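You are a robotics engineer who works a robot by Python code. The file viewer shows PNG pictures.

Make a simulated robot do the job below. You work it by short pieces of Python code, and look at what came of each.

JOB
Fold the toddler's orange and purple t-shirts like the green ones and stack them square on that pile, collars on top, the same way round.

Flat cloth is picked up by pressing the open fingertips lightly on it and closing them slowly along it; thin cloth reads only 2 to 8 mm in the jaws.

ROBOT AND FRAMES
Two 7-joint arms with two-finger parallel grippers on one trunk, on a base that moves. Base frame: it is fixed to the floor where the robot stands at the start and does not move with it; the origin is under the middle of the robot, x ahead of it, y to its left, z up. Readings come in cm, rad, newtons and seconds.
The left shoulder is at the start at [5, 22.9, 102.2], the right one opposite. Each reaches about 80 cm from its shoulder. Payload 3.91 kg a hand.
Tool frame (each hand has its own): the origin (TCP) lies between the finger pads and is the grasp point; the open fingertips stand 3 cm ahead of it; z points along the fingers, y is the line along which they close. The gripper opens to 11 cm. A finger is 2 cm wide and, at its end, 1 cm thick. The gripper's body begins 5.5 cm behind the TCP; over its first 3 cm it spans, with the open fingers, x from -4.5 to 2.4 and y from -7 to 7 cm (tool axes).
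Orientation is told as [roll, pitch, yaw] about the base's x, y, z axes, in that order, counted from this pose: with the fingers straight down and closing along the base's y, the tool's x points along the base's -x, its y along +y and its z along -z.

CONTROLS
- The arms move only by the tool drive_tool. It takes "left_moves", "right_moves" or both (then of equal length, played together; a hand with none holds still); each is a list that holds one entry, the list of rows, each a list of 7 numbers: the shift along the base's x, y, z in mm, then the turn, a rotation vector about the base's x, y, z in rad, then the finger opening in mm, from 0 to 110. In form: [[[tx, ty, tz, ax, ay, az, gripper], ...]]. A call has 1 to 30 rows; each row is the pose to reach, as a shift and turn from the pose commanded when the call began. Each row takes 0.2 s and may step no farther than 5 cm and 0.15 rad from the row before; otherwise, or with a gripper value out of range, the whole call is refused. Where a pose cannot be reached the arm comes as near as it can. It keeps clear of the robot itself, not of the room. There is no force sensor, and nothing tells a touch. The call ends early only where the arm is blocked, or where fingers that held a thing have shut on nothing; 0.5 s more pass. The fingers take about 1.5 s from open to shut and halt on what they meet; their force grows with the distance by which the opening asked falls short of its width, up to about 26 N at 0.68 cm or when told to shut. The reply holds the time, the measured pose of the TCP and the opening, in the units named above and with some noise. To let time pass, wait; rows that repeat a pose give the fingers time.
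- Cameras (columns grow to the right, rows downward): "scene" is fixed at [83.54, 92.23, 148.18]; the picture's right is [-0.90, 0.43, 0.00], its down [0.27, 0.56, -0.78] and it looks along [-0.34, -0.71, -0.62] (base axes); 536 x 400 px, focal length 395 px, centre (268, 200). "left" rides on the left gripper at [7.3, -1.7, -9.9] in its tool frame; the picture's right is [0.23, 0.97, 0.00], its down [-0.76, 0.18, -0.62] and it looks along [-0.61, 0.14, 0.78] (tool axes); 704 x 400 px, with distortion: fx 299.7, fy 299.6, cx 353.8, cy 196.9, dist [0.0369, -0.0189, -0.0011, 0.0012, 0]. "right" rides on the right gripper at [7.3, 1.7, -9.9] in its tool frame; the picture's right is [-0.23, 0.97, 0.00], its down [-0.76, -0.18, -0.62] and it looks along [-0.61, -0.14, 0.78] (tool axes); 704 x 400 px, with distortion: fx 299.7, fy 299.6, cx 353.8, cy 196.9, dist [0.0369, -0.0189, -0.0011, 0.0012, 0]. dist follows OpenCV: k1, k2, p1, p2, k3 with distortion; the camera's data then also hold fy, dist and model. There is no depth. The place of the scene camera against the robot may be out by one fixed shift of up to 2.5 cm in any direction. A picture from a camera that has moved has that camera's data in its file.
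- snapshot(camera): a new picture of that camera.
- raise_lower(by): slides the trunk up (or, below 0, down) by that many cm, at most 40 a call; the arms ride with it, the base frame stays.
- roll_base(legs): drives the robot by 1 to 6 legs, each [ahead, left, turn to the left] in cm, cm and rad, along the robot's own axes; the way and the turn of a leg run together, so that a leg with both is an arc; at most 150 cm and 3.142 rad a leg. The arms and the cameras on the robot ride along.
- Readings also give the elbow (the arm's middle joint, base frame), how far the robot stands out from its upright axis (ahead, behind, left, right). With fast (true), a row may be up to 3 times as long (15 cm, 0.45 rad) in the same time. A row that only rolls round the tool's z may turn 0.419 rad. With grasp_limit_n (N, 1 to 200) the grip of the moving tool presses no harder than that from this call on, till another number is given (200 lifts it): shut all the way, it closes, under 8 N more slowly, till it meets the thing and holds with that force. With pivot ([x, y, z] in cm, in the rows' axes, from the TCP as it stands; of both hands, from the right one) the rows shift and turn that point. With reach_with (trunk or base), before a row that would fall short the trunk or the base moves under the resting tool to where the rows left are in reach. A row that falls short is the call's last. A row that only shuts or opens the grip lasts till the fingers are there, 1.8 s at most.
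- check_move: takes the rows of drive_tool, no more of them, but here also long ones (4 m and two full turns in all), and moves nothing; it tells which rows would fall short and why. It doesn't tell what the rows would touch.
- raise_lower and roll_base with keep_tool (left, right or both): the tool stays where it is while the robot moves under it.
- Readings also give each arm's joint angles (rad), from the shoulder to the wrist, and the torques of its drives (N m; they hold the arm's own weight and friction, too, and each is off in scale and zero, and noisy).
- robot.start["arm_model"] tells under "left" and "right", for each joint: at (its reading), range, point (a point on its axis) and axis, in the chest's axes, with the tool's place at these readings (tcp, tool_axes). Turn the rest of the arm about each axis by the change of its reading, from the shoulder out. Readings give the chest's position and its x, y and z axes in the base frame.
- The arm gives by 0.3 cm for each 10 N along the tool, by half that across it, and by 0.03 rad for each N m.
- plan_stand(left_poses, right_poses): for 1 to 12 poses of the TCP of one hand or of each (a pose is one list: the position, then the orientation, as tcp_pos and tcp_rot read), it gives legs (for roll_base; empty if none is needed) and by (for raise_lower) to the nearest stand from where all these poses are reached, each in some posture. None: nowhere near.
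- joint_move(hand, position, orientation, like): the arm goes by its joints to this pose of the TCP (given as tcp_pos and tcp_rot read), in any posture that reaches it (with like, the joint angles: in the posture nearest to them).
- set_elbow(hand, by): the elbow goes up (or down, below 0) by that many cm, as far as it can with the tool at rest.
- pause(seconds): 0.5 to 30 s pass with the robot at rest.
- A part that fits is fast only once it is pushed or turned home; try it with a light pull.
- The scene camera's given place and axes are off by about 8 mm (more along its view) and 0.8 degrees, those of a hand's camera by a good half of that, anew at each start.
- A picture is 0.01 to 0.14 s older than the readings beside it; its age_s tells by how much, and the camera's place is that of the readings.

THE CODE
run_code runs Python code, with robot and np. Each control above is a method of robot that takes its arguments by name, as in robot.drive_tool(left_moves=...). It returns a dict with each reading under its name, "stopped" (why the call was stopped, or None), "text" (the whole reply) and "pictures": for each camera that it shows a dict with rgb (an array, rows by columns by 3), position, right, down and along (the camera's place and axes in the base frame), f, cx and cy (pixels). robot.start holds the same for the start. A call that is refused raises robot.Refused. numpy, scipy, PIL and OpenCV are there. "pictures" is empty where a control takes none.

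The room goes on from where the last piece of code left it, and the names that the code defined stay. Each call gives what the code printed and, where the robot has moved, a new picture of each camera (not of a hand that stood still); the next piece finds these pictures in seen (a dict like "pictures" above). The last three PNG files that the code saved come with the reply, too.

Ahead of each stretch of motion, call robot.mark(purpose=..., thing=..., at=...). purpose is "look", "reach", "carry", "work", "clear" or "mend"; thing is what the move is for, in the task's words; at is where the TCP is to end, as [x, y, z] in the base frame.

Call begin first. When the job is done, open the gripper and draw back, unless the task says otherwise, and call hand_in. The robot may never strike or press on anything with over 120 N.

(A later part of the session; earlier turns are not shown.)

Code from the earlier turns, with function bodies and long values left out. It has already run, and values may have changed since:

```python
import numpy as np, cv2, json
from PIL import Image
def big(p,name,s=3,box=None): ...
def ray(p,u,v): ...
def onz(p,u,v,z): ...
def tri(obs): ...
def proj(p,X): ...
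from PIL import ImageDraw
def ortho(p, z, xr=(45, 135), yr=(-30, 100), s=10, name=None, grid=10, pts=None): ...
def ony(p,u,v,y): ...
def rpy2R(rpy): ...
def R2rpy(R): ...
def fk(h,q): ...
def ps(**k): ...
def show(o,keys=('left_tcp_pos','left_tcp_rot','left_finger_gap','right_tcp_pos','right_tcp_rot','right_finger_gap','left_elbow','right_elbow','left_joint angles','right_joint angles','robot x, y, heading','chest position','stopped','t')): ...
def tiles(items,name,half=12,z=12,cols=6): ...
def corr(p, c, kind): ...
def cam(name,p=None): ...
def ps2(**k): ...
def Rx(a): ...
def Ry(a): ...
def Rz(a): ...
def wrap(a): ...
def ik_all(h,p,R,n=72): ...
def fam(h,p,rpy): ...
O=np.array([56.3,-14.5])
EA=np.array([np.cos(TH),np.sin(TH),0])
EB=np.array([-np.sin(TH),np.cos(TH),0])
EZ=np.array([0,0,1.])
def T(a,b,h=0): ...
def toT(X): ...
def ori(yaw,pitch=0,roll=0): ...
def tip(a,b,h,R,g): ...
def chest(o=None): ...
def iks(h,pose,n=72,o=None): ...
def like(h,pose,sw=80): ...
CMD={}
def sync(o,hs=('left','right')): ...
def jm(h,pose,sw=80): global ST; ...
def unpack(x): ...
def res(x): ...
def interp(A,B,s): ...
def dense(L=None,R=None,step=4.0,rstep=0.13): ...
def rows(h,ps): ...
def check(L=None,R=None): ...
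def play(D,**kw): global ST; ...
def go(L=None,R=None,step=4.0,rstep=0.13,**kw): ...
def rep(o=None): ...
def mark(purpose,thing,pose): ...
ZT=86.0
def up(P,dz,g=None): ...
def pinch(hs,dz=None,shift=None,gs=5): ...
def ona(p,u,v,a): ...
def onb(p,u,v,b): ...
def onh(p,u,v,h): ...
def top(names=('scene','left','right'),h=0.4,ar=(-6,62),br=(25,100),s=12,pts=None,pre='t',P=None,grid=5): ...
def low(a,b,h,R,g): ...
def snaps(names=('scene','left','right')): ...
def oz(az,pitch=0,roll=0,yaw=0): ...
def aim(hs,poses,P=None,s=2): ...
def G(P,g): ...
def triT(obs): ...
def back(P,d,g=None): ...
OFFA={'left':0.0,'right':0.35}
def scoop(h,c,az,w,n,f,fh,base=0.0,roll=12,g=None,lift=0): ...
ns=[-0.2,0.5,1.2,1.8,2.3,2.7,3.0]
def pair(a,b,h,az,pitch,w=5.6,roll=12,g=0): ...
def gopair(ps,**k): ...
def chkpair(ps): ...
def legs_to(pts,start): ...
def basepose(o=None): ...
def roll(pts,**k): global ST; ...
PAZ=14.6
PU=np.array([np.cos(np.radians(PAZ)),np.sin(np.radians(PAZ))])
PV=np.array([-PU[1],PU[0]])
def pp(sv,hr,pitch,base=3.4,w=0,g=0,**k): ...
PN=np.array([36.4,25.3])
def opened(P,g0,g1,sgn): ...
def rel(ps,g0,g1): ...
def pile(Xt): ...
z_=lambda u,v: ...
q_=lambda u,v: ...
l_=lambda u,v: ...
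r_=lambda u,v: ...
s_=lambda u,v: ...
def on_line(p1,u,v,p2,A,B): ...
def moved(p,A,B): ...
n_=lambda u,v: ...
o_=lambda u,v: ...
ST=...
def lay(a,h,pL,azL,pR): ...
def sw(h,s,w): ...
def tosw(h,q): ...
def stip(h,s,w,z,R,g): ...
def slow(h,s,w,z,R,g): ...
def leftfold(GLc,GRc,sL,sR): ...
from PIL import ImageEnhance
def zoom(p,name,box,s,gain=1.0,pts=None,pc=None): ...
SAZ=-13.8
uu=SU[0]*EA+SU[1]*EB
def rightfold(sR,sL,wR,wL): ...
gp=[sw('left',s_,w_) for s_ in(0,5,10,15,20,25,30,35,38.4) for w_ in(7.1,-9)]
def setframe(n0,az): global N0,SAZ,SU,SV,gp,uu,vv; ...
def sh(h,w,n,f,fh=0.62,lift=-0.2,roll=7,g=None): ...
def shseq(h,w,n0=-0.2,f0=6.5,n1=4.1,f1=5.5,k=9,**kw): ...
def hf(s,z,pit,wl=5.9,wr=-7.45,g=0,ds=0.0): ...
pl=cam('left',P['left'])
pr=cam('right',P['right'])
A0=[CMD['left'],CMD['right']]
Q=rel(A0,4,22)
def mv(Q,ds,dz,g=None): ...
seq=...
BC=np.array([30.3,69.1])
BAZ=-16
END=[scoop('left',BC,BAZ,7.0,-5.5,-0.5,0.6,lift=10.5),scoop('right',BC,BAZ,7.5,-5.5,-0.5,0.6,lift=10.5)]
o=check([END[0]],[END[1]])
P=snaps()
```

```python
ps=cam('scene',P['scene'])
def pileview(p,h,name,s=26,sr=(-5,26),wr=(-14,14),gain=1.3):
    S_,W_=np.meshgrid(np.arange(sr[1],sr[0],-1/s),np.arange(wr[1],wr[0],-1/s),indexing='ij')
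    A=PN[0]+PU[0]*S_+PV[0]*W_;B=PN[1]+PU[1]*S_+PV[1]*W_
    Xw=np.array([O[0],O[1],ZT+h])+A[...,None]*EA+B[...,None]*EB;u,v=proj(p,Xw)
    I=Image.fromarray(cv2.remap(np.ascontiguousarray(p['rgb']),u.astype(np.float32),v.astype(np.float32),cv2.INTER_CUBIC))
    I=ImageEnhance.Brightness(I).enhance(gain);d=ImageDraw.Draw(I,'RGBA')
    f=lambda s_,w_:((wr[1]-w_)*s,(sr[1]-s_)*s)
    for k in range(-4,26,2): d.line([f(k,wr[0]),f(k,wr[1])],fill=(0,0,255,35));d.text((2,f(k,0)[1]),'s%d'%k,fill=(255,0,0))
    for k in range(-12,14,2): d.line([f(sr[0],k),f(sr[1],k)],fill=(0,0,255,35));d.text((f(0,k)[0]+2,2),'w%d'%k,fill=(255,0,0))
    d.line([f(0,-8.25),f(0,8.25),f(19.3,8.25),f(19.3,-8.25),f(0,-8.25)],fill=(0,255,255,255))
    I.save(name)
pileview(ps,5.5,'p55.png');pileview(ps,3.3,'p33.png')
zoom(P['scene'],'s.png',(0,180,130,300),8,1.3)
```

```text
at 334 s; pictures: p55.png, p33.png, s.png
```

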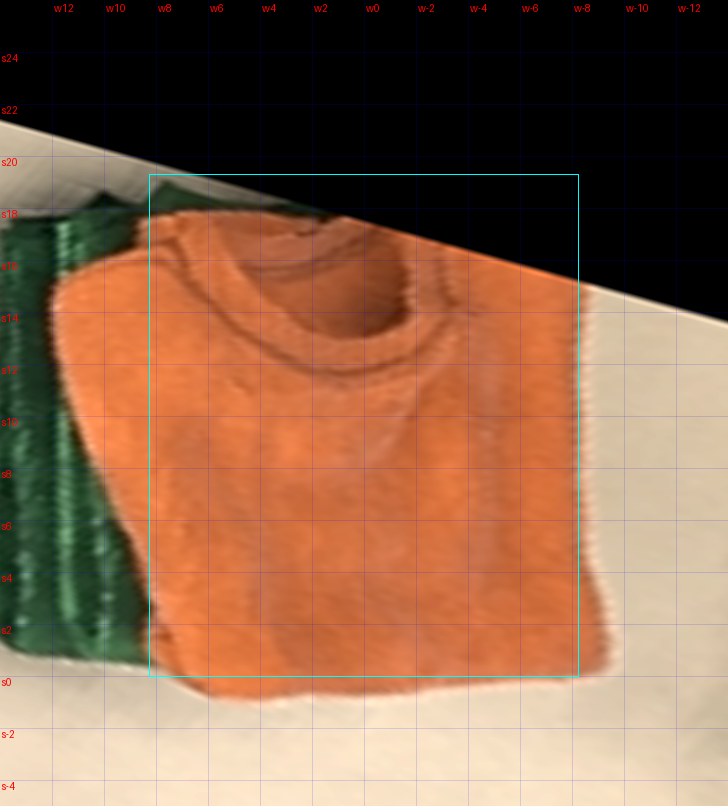

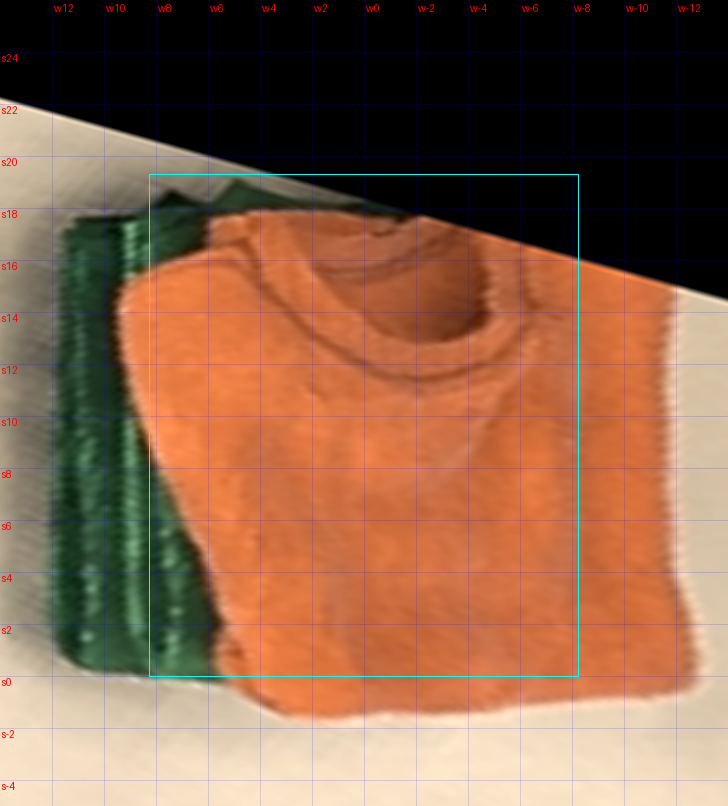

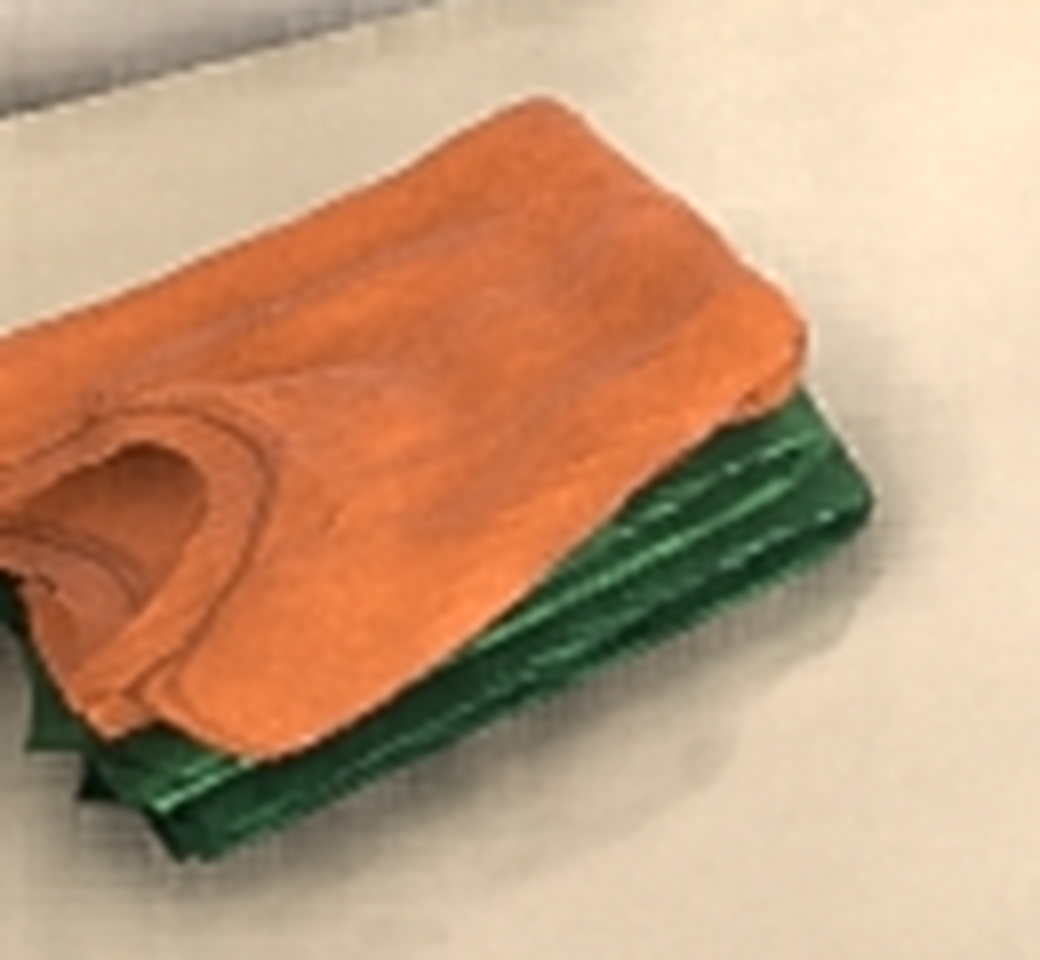

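```python
def pq(s_,w_,h='right'): q=PN+PU*s_+PV*w_;return q[0]+OFFA[h],q[1]
Rn=oz(PAZ-4,-35,0)
N1=low(*pq(14.2,13.8),4.3,Rn,6);N2=low(*pq(14.2,9.2),4.3,Rn,6)
AR=[tip(34,53,12,oz(-4,-16,6,50),24),tip(42,45,10.5,oz(6,-28,0,10),8),up(N1,3.2)]
o=check(None,AR+[N1,N2])
if 'every row' in o['text']:
    mark('reach','overhanging shoulder of the orange t-shirt',N1)
    go(None,AR,step=4.5,rstep=0.145)
    P=aim(['right'],[N1]);pr=cam('right',P['right'])
    pileview(pr,4.6,'p.png',gain=1.0,wr=(-10,18));print(pile(toT(pr['position'])))
rep()
```

```text
every row is in reach
[ 1.7 16.5 14. ]
left tip [29.32 76.65 11.14] err [-0.03 -0.   -0.  ] [-0.001 -0.001 -0.001] gap 5.05 elb [  8. 103.  38.] q [ 1.78  0.52 -1.9   1.44  1.91 -1.18 -1.  ] tq [14.67, -0.34, 6.03, -1.71, 0.07, 0.19, -0.09]
right tip [47.04 42.3   7.99] err [ 0.02  0.08 -0.04] [-0.003  0.001 -0.004] gap 0.76 elb [ 8. 29. 33.] q [ 1.63  0.56 -1.93  1.06  1.54 -0.74  0.42] tq [15.41, -0.56, 5.16, -1.6, -0.24, 0.62, -0.09]
t 336.5 chest [27.76, 50.29, 118.44] None
at 336 s; pictures: scene, right, aim_right.png, p.png
```

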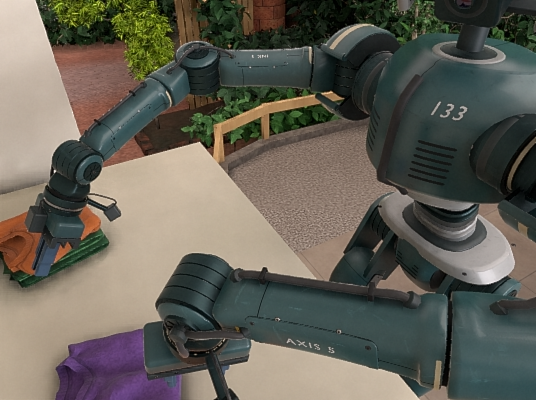

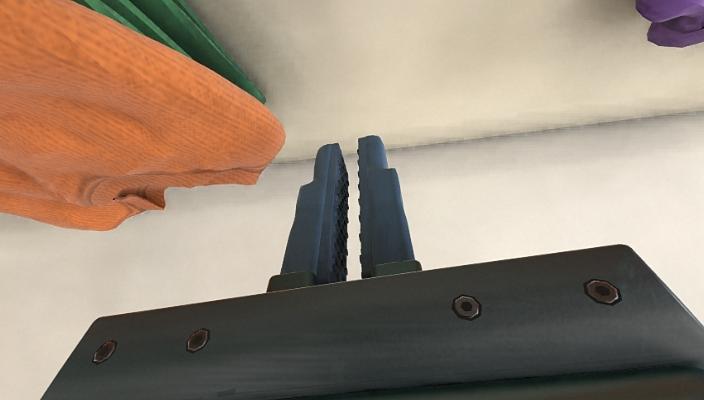

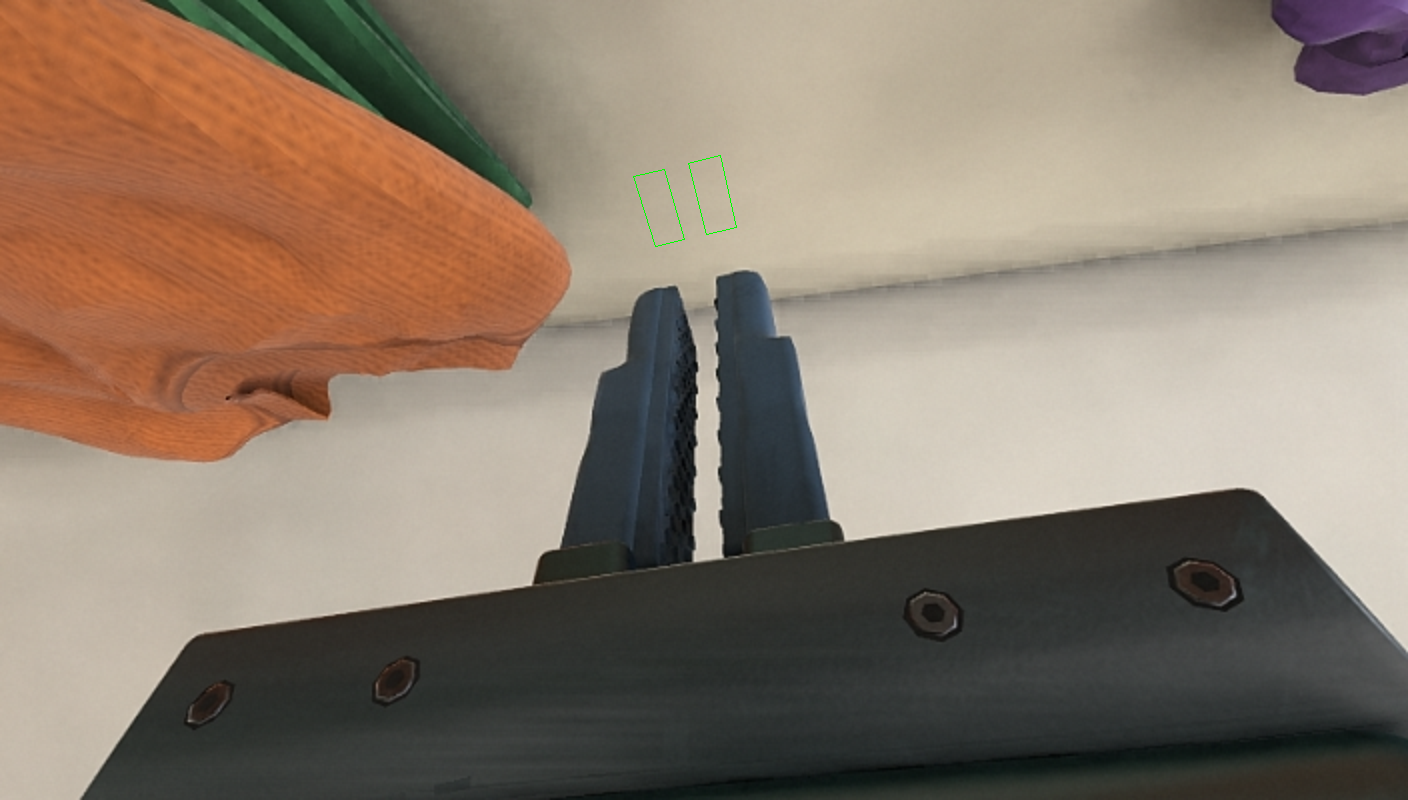

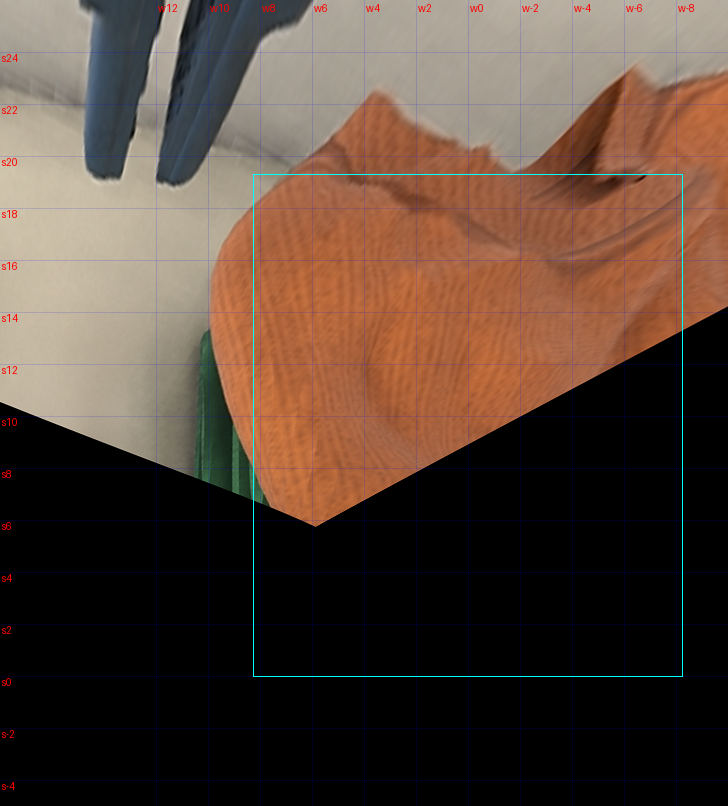

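```python
N1=low(*pq(14.2,12.8),4.1,Rn,6);N2=low(*pq(14.2,9.2),4.1,Rn,6)
mark('work','overhanging shoulder of the orange t-shirt',N2)
go(None,[N1,N2,N2,low(*pq(14.0,11.0),4.3,Rn,6),tip(*pq(11.5,14),9,Rn,8)],step=[3.5,0.9,1,2,4])
P=snaps();rep()
pileview(cam('right',P['right']),4.6,'p.png',gain=1.0,wr=(-10,18));pileview(cam('scene',P['scene']),5.5,'p55.png')
big(P['right'],'r.png',2)
```

```text
left tip [29.35 76.64 11.11] err [ 0.   -0.01 -0.03] [-0.001 -0.001 -0.001] gap 5.05 elb [  8. 103.  38.] q [ 1.78  0.52 -1.9   1.44  1.91 -1.18 -1.  ] tq [14.97, -0.01, 5.95, -1.47, 0.04, 0.19, -0.04]
right tip [44.42 41.78  8.93] err [ 0.06  0.03 -0.08] [ 0.005 -0.003 -0.003] gap 0.76 elb [ 6. 26. 35.] q [ 1.68  0.66 -1.96  1.24  1.46 -0.74  0.53] tq [14.77, -0.95, 5.83, -1.37, -0.1, 0.43, -0.04]
t 339.0 chest [27.79, 50.27, 118.41] None
at 339 s; pictures: scene, right, p.png, p55.png, r.png
```

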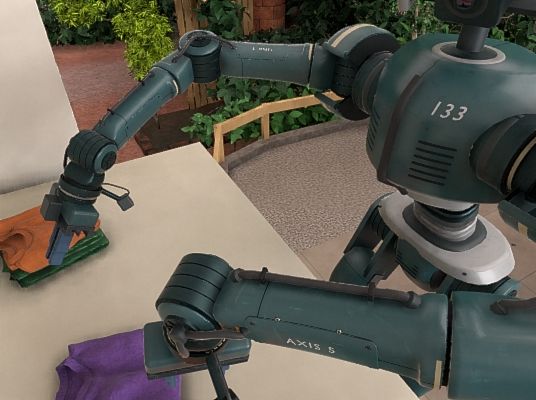

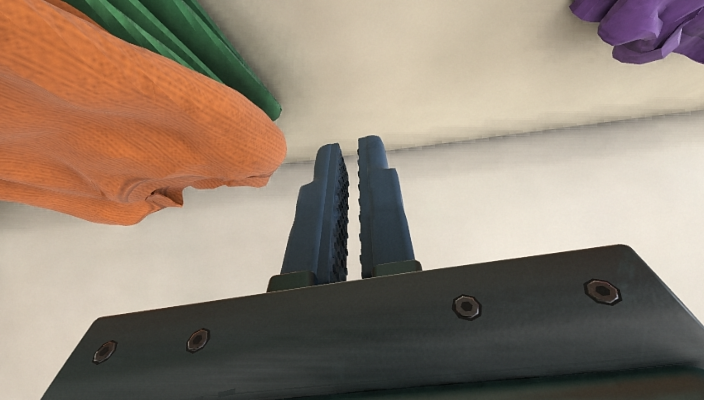

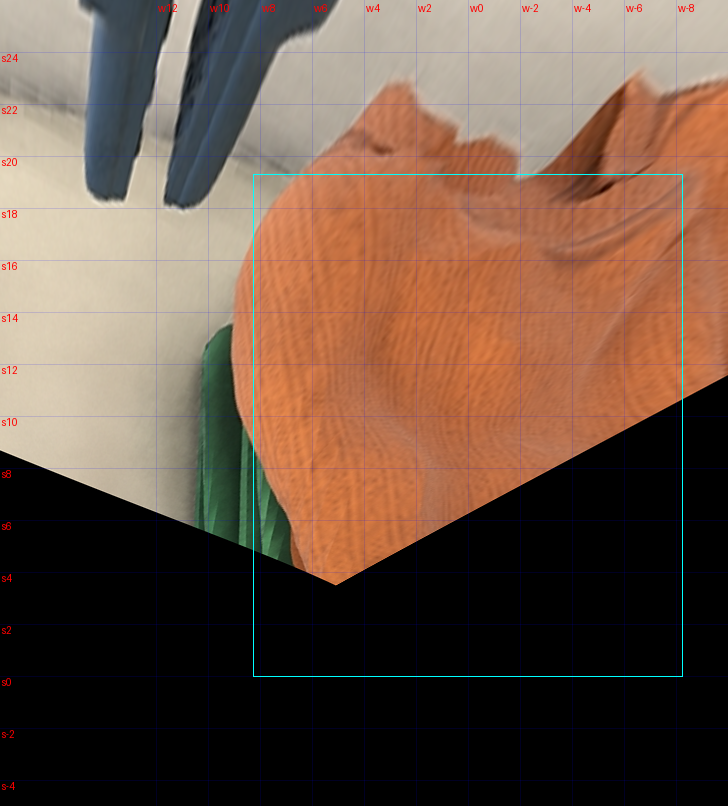

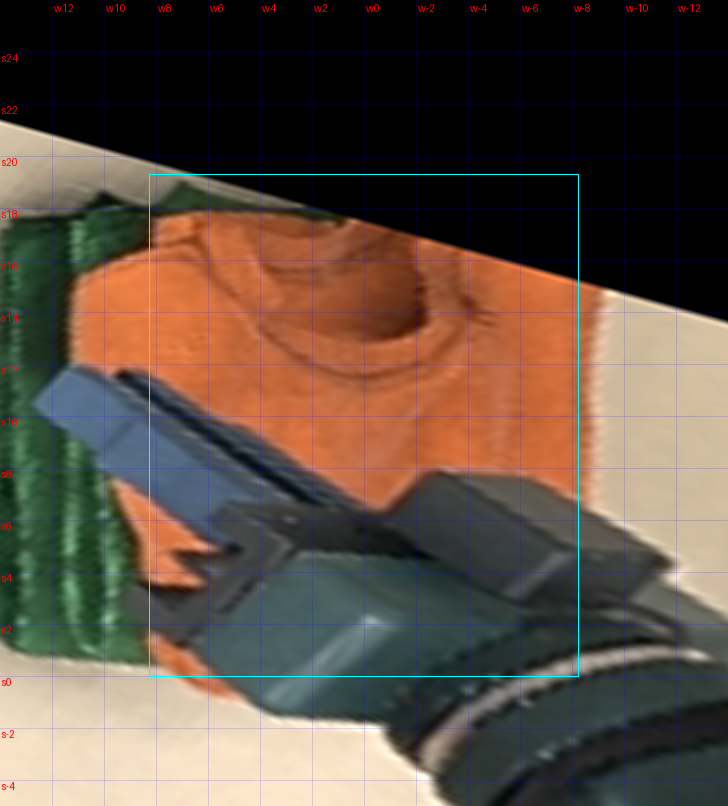

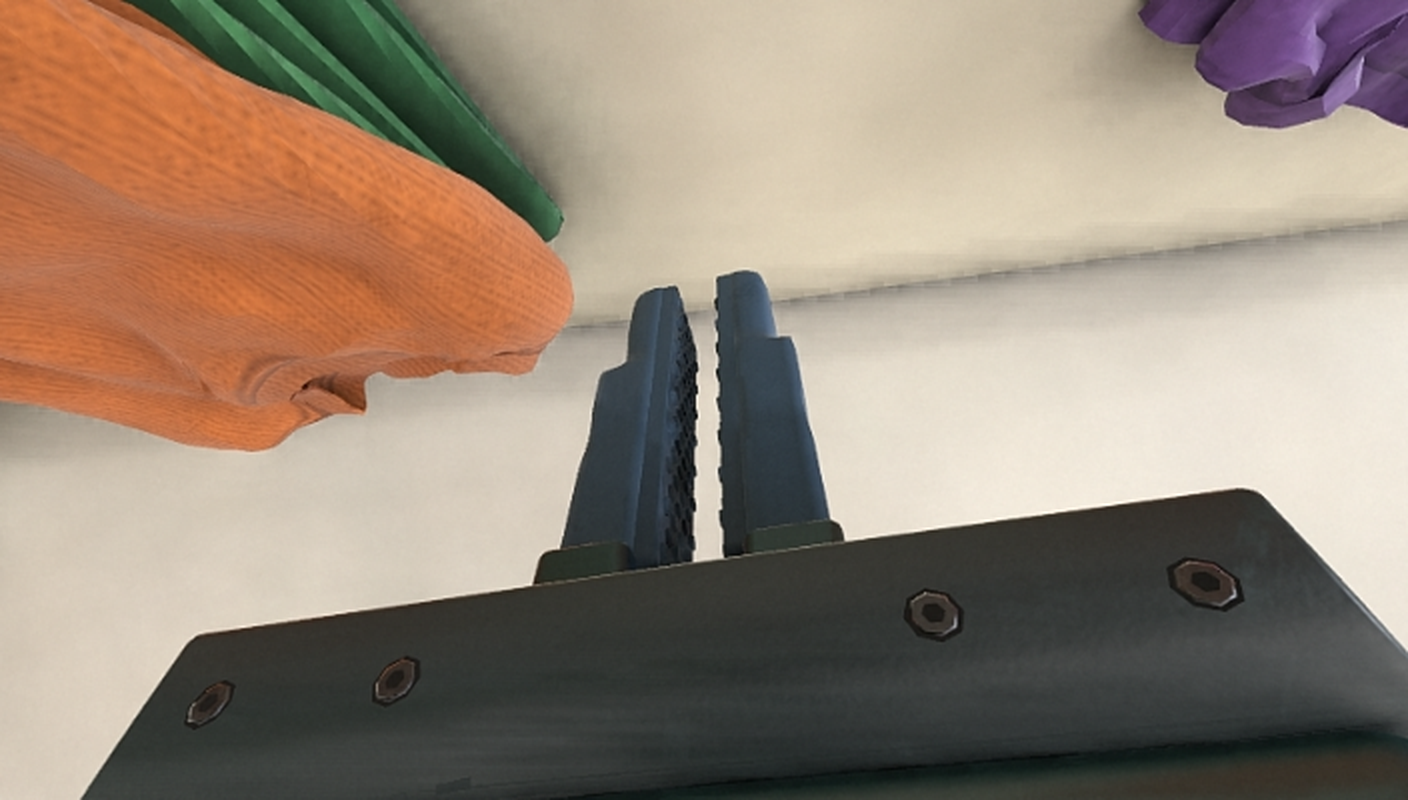

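```python
BC=np.array([30.1,69.1]);BAZ=-17
def sc(n,f=4.2,fh=1.35,lift=-0.12): return [scoop(h,BC,BAZ,5.6,n,f,fh,lift=lift) for h in('left','right')]
S0=sc(-1.2)
WL=[None,up(S0[0],8),up(S0[0],4.6)]
WR=[tip(38,50,11,oz(-2,-24,5,36),30),tip(32,59,9.5,oz(-12,-15,10,72),50),up(S0[1],4.6)]
o=check(WL+[S0[0],sc(3.0)[0]],WR+[S0[1],sc(3.0)[1]])
if 'every row' in o['text']:
    mark('reach','crease of the folded purple t-shirt',S0[1])
    go(WL,WR,step=4.5,rstep=0.145)
    P=aim(['left','right'],S0)
rep()
```

```text
every row is in reach
left tip [33.16 74.04  5.48] err [-0.    0.03 -0.06] [-0.003  0.001 -0.002] gap 5.35 elb [  9. 100.  35.] q [ 1.67  0.42 -1.94  1.31  1.83 -0.98 -1.03] tq [15.67, 0.24, 5.77, -1.51, 0.03, 0.27, -0.06]
right tip [30.33 63.36  5.79] err [ 0.08  0.06 -0.01] [-0.001  0.    -0.   ] gap 5.54 elb [10. 36. 36.] q [ 1.73  0.31 -1.97  1.5   1.53 -1.01 -0.03] tq [14.86, 0.7, 5.85, -0.86, -0.12, 0.1, -0.01]
t 341.8 chest [27.79, 50.27, 118.48] None
at 342 s; pictures: scene, right, left, aim_left.png, aim_right.png
```

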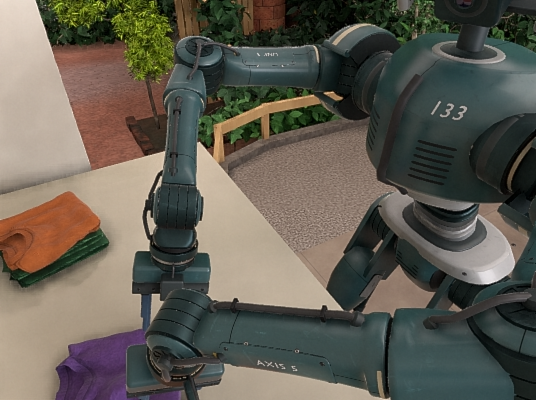

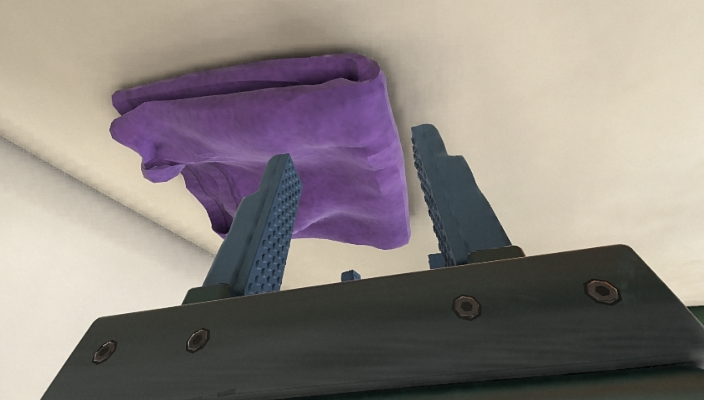

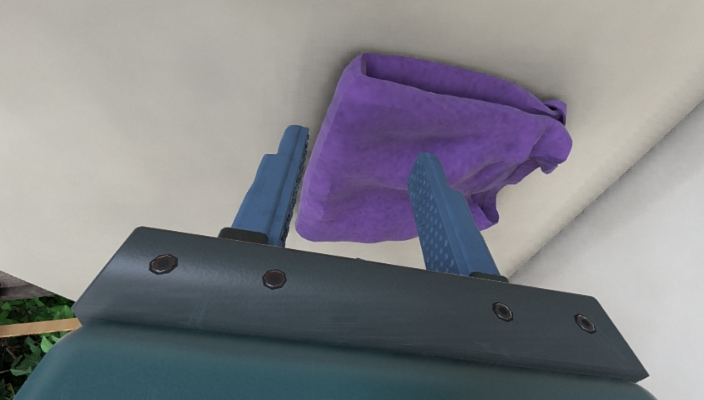

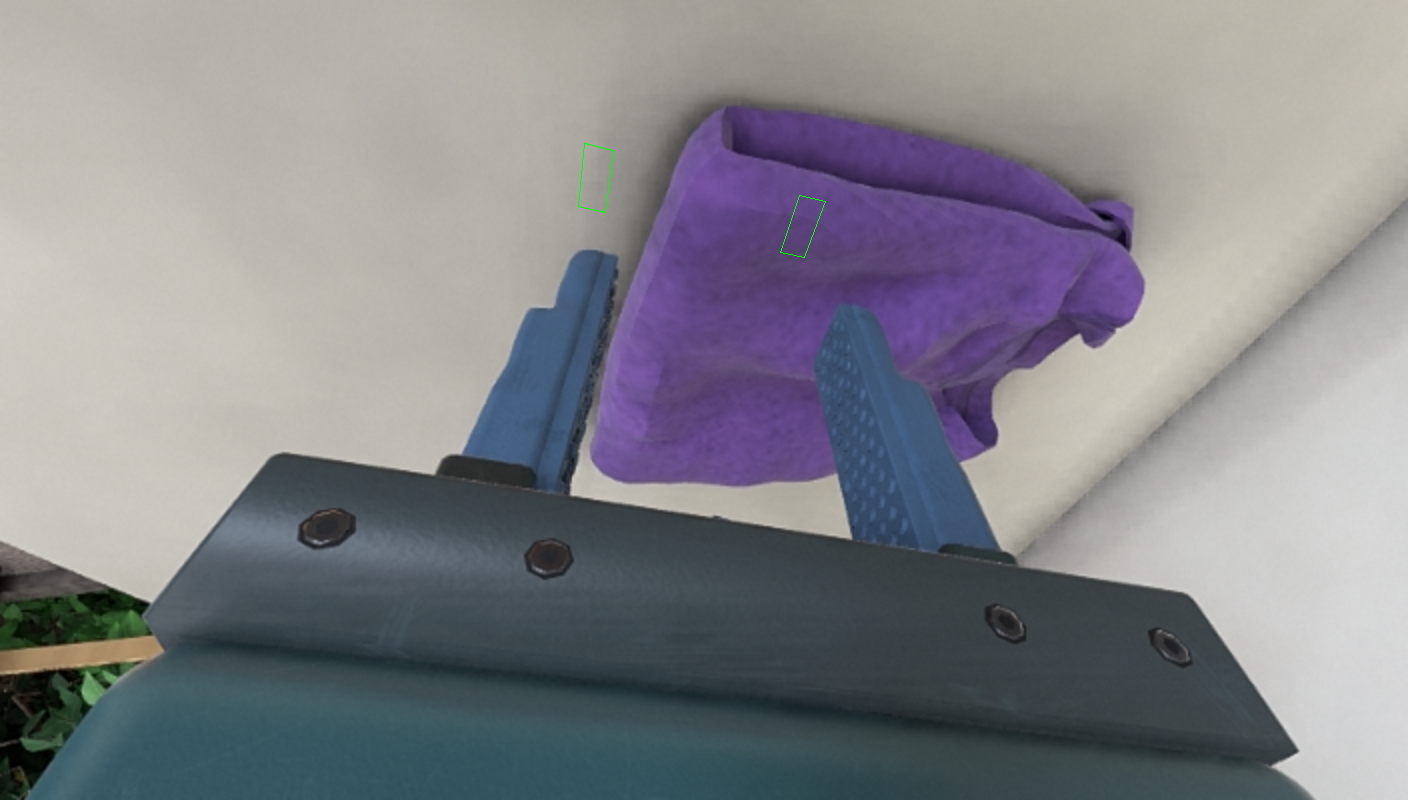

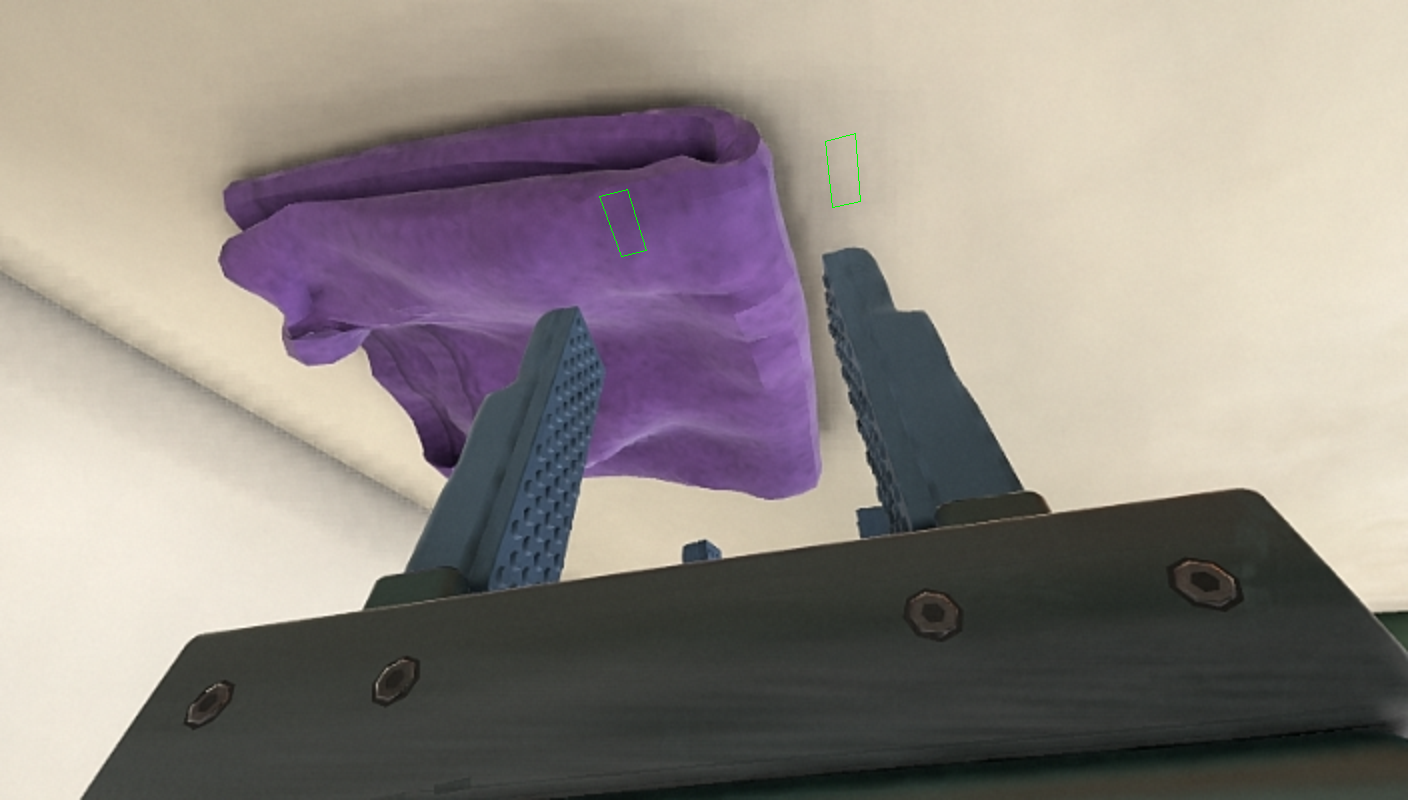

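```python
S0=sc(-1.0)
gopair([[up(S0[0],1.0),up(S0[1],1.0)],S0],step=3.6)
seq=[sc(n) for n in ns];last=[G(seq[-1][0],0),G(seq[-1][1],0)]
play({'left':[p[0] for p in seq]+[last[0]]*3,'right':[p[1] for p in seq]+[last[1]]*3})
rep()
P1=snaps(['left','right'])
u_=np.array([np.cos(np.radians(BAZ)),np.sin(np.radians(BAZ))])
print([np.degrees(np.arccos(-c[1][2,2])).round(1) for c in last])
if min(ST['left_finger_gap'],ST['right_finger_gap'])>0.5:
    q=BC+u_*4.0
    L1=pair(q[0],q[1],4.0,BAZ,-46)
    mark('carry','folded purple t-shirt',pp(3,1.2,-52,base=6)[1])
    gopair([L1],step=1.8)
P=snaps();rep()
big(P['left'],'l.png',2);big(P['right'],'r.png',2)
```

```text
left tip [35.15 73.34  1.14] err [-0.03 -0.05  0.07] [-0.001 -0.005 -0.003] gap 0.76 elb [  8. 103.  32.] q [ 1.58  0.51 -2.06  1.58  0.9  -0.54 -0.25] tq [13.48, 0.44, 5.44, -0.74, -0.22, 0.26, -0.06]
right tip [32.32 62.77  1.44] err [0.05 0.08 0.11] [ 0.001 -0.003 -0.003] gap 0.81 elb [11. 39. 34.] q [ 1.67  0.2  -2.17  1.62  0.81 -1.05  0.64] tq [12.82, 0.16, 4.53, -0.78, -0.34, -0.11, 0.0]
t 350.3 chest [27.75, 50.27, 118.57] None
[np.float64(40.5), np.float64(40.5)]
left tip [35.59 73.2   4.17] err [ 0.03 -0.07  0.04] [-0.002 -0.002 -0.002] gap 0.73 elb [  7. 105.  31.] q [ 1.55  0.57 -1.97  1.67  0.67 -0.61 -0.1 ] tq [14.26, 1.09, 6.22, -0.24, -0.34, 0.21, -0.12]
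right tip [32.73 62.63  4.38] err [ 0.08  0.07 -0.01] [-0.003 -0.001  0.002] gap 0.78 elb [11. 39. 36.] q [ 1.7   0.18 -2.17  1.68  0.73 -1.16  0.71] tq [13.33, 0.24, 5.05, -0.92, -0.7, -0.35, -0.02]
t 351.9 chest [27.78, 50.27, 118.57] None
at 352 s; pictures: scene, right, left, l.png, r.png
```

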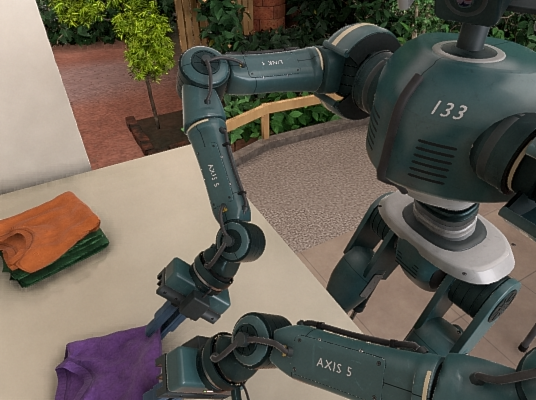

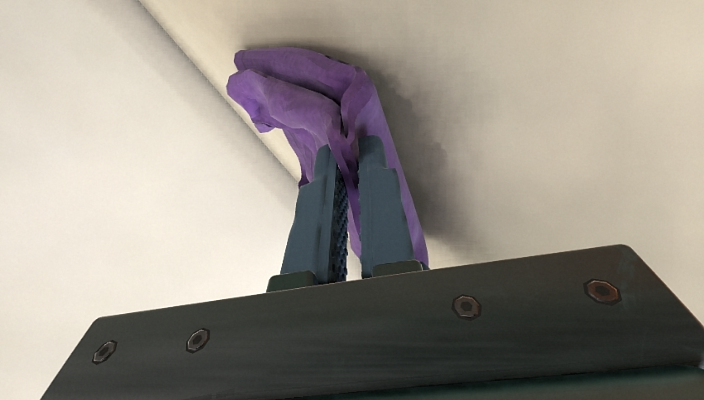

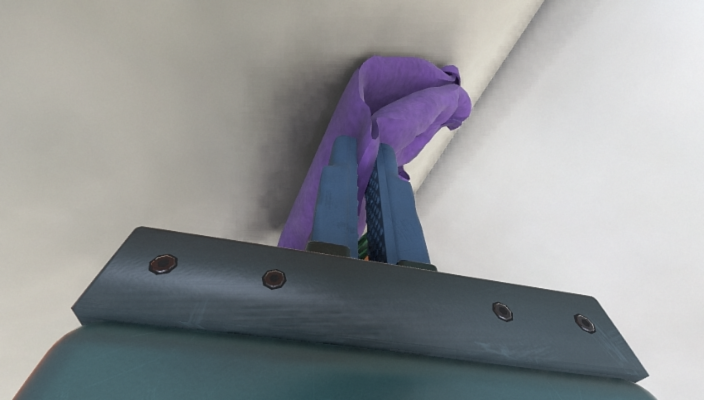

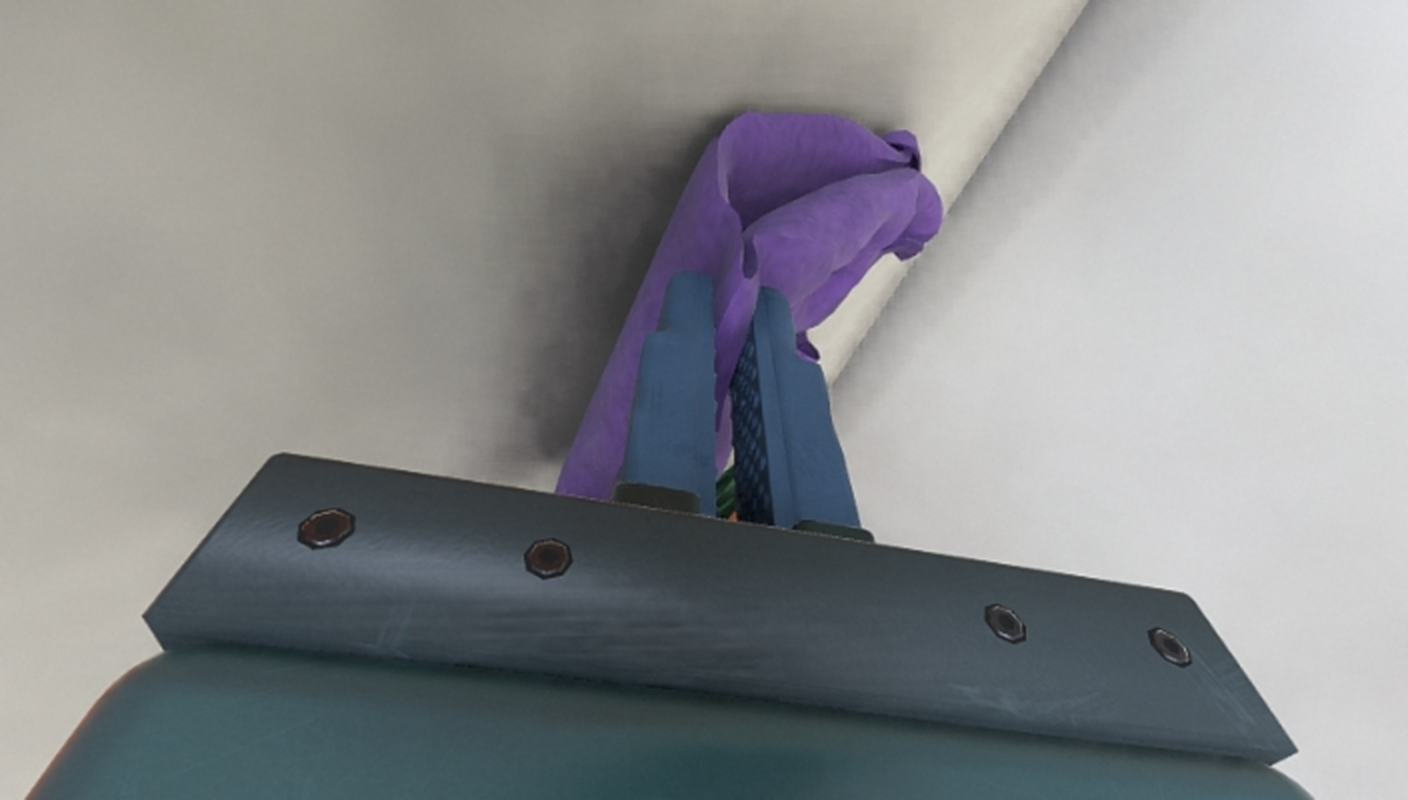

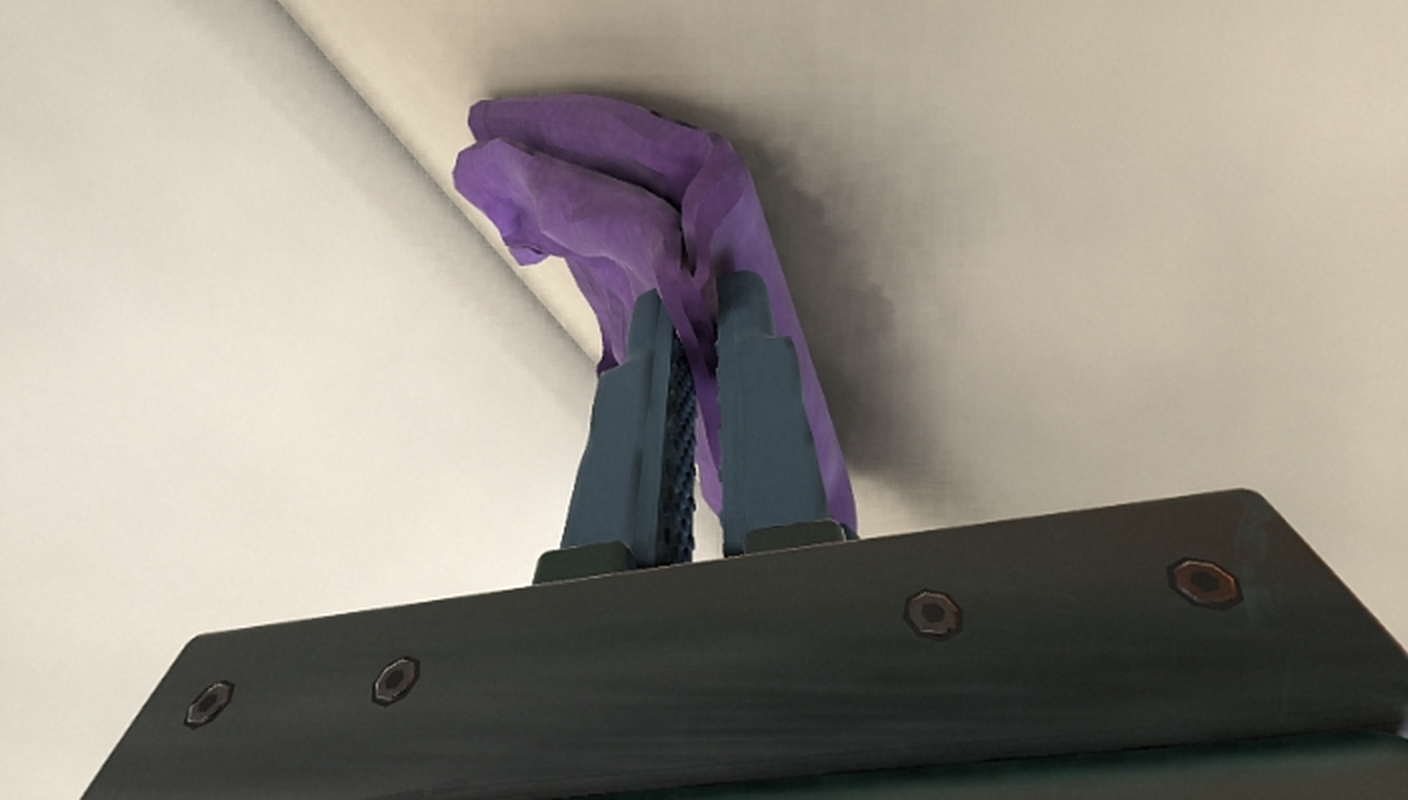

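```python
def bp(s,h,az,pit): q=BC+u_*s;return pair(q[0],q[1],h,az,pit)
LP=[bp(6.0,8.5,BAZ,-52),bp(9.5,13.5,BAZ,-58),bp(12,18.5,BAZ+2,-62),pair(43,65.8,22.5,-5,-62),pair(43.5,66,26,7,-62)]
o=check([p[0] for p in LP],[p[1] for p in LP])
if 'every row' in o['text']:
    gopair(LP,step=2.2,rstep=0.07)
P=snaps();rep()
big(P['left'],'l.png',2);big(P['right'],'r.png',2);big(P['scene'],'s.png',2)
```

```text
every row is in reach
left tip [42.88 71.53 26.14] err [ 0.06 -0.04  0.01] [ 0.001 -0.002  0.003] gap 0.73 elb [10. 98. 39.] q [ 1.8   0.34 -1.76  1.53  0.7  -1.17  0.15] tq [15.4, 0.56, 6.39, -2.06, -0.73, -0.06, -0.11]
right tip [44.61 60.52 26.38] err [0.07 0.08 0.  ] [-0.002 -0.     0.001] gap 0.76 elb [ 7. 34. 45.] q [ 2.05  0.37 -2.14  1.52  0.86 -0.67  0.15] tq [14.4, 0.48, 5.6, -2.63, -0.76, -0.07, -0.03]
t 355.5 chest [27.78, 50.31, 118.51] None
at 356 s; pictures: scene, right, left, l.png, r.png, s.png
```

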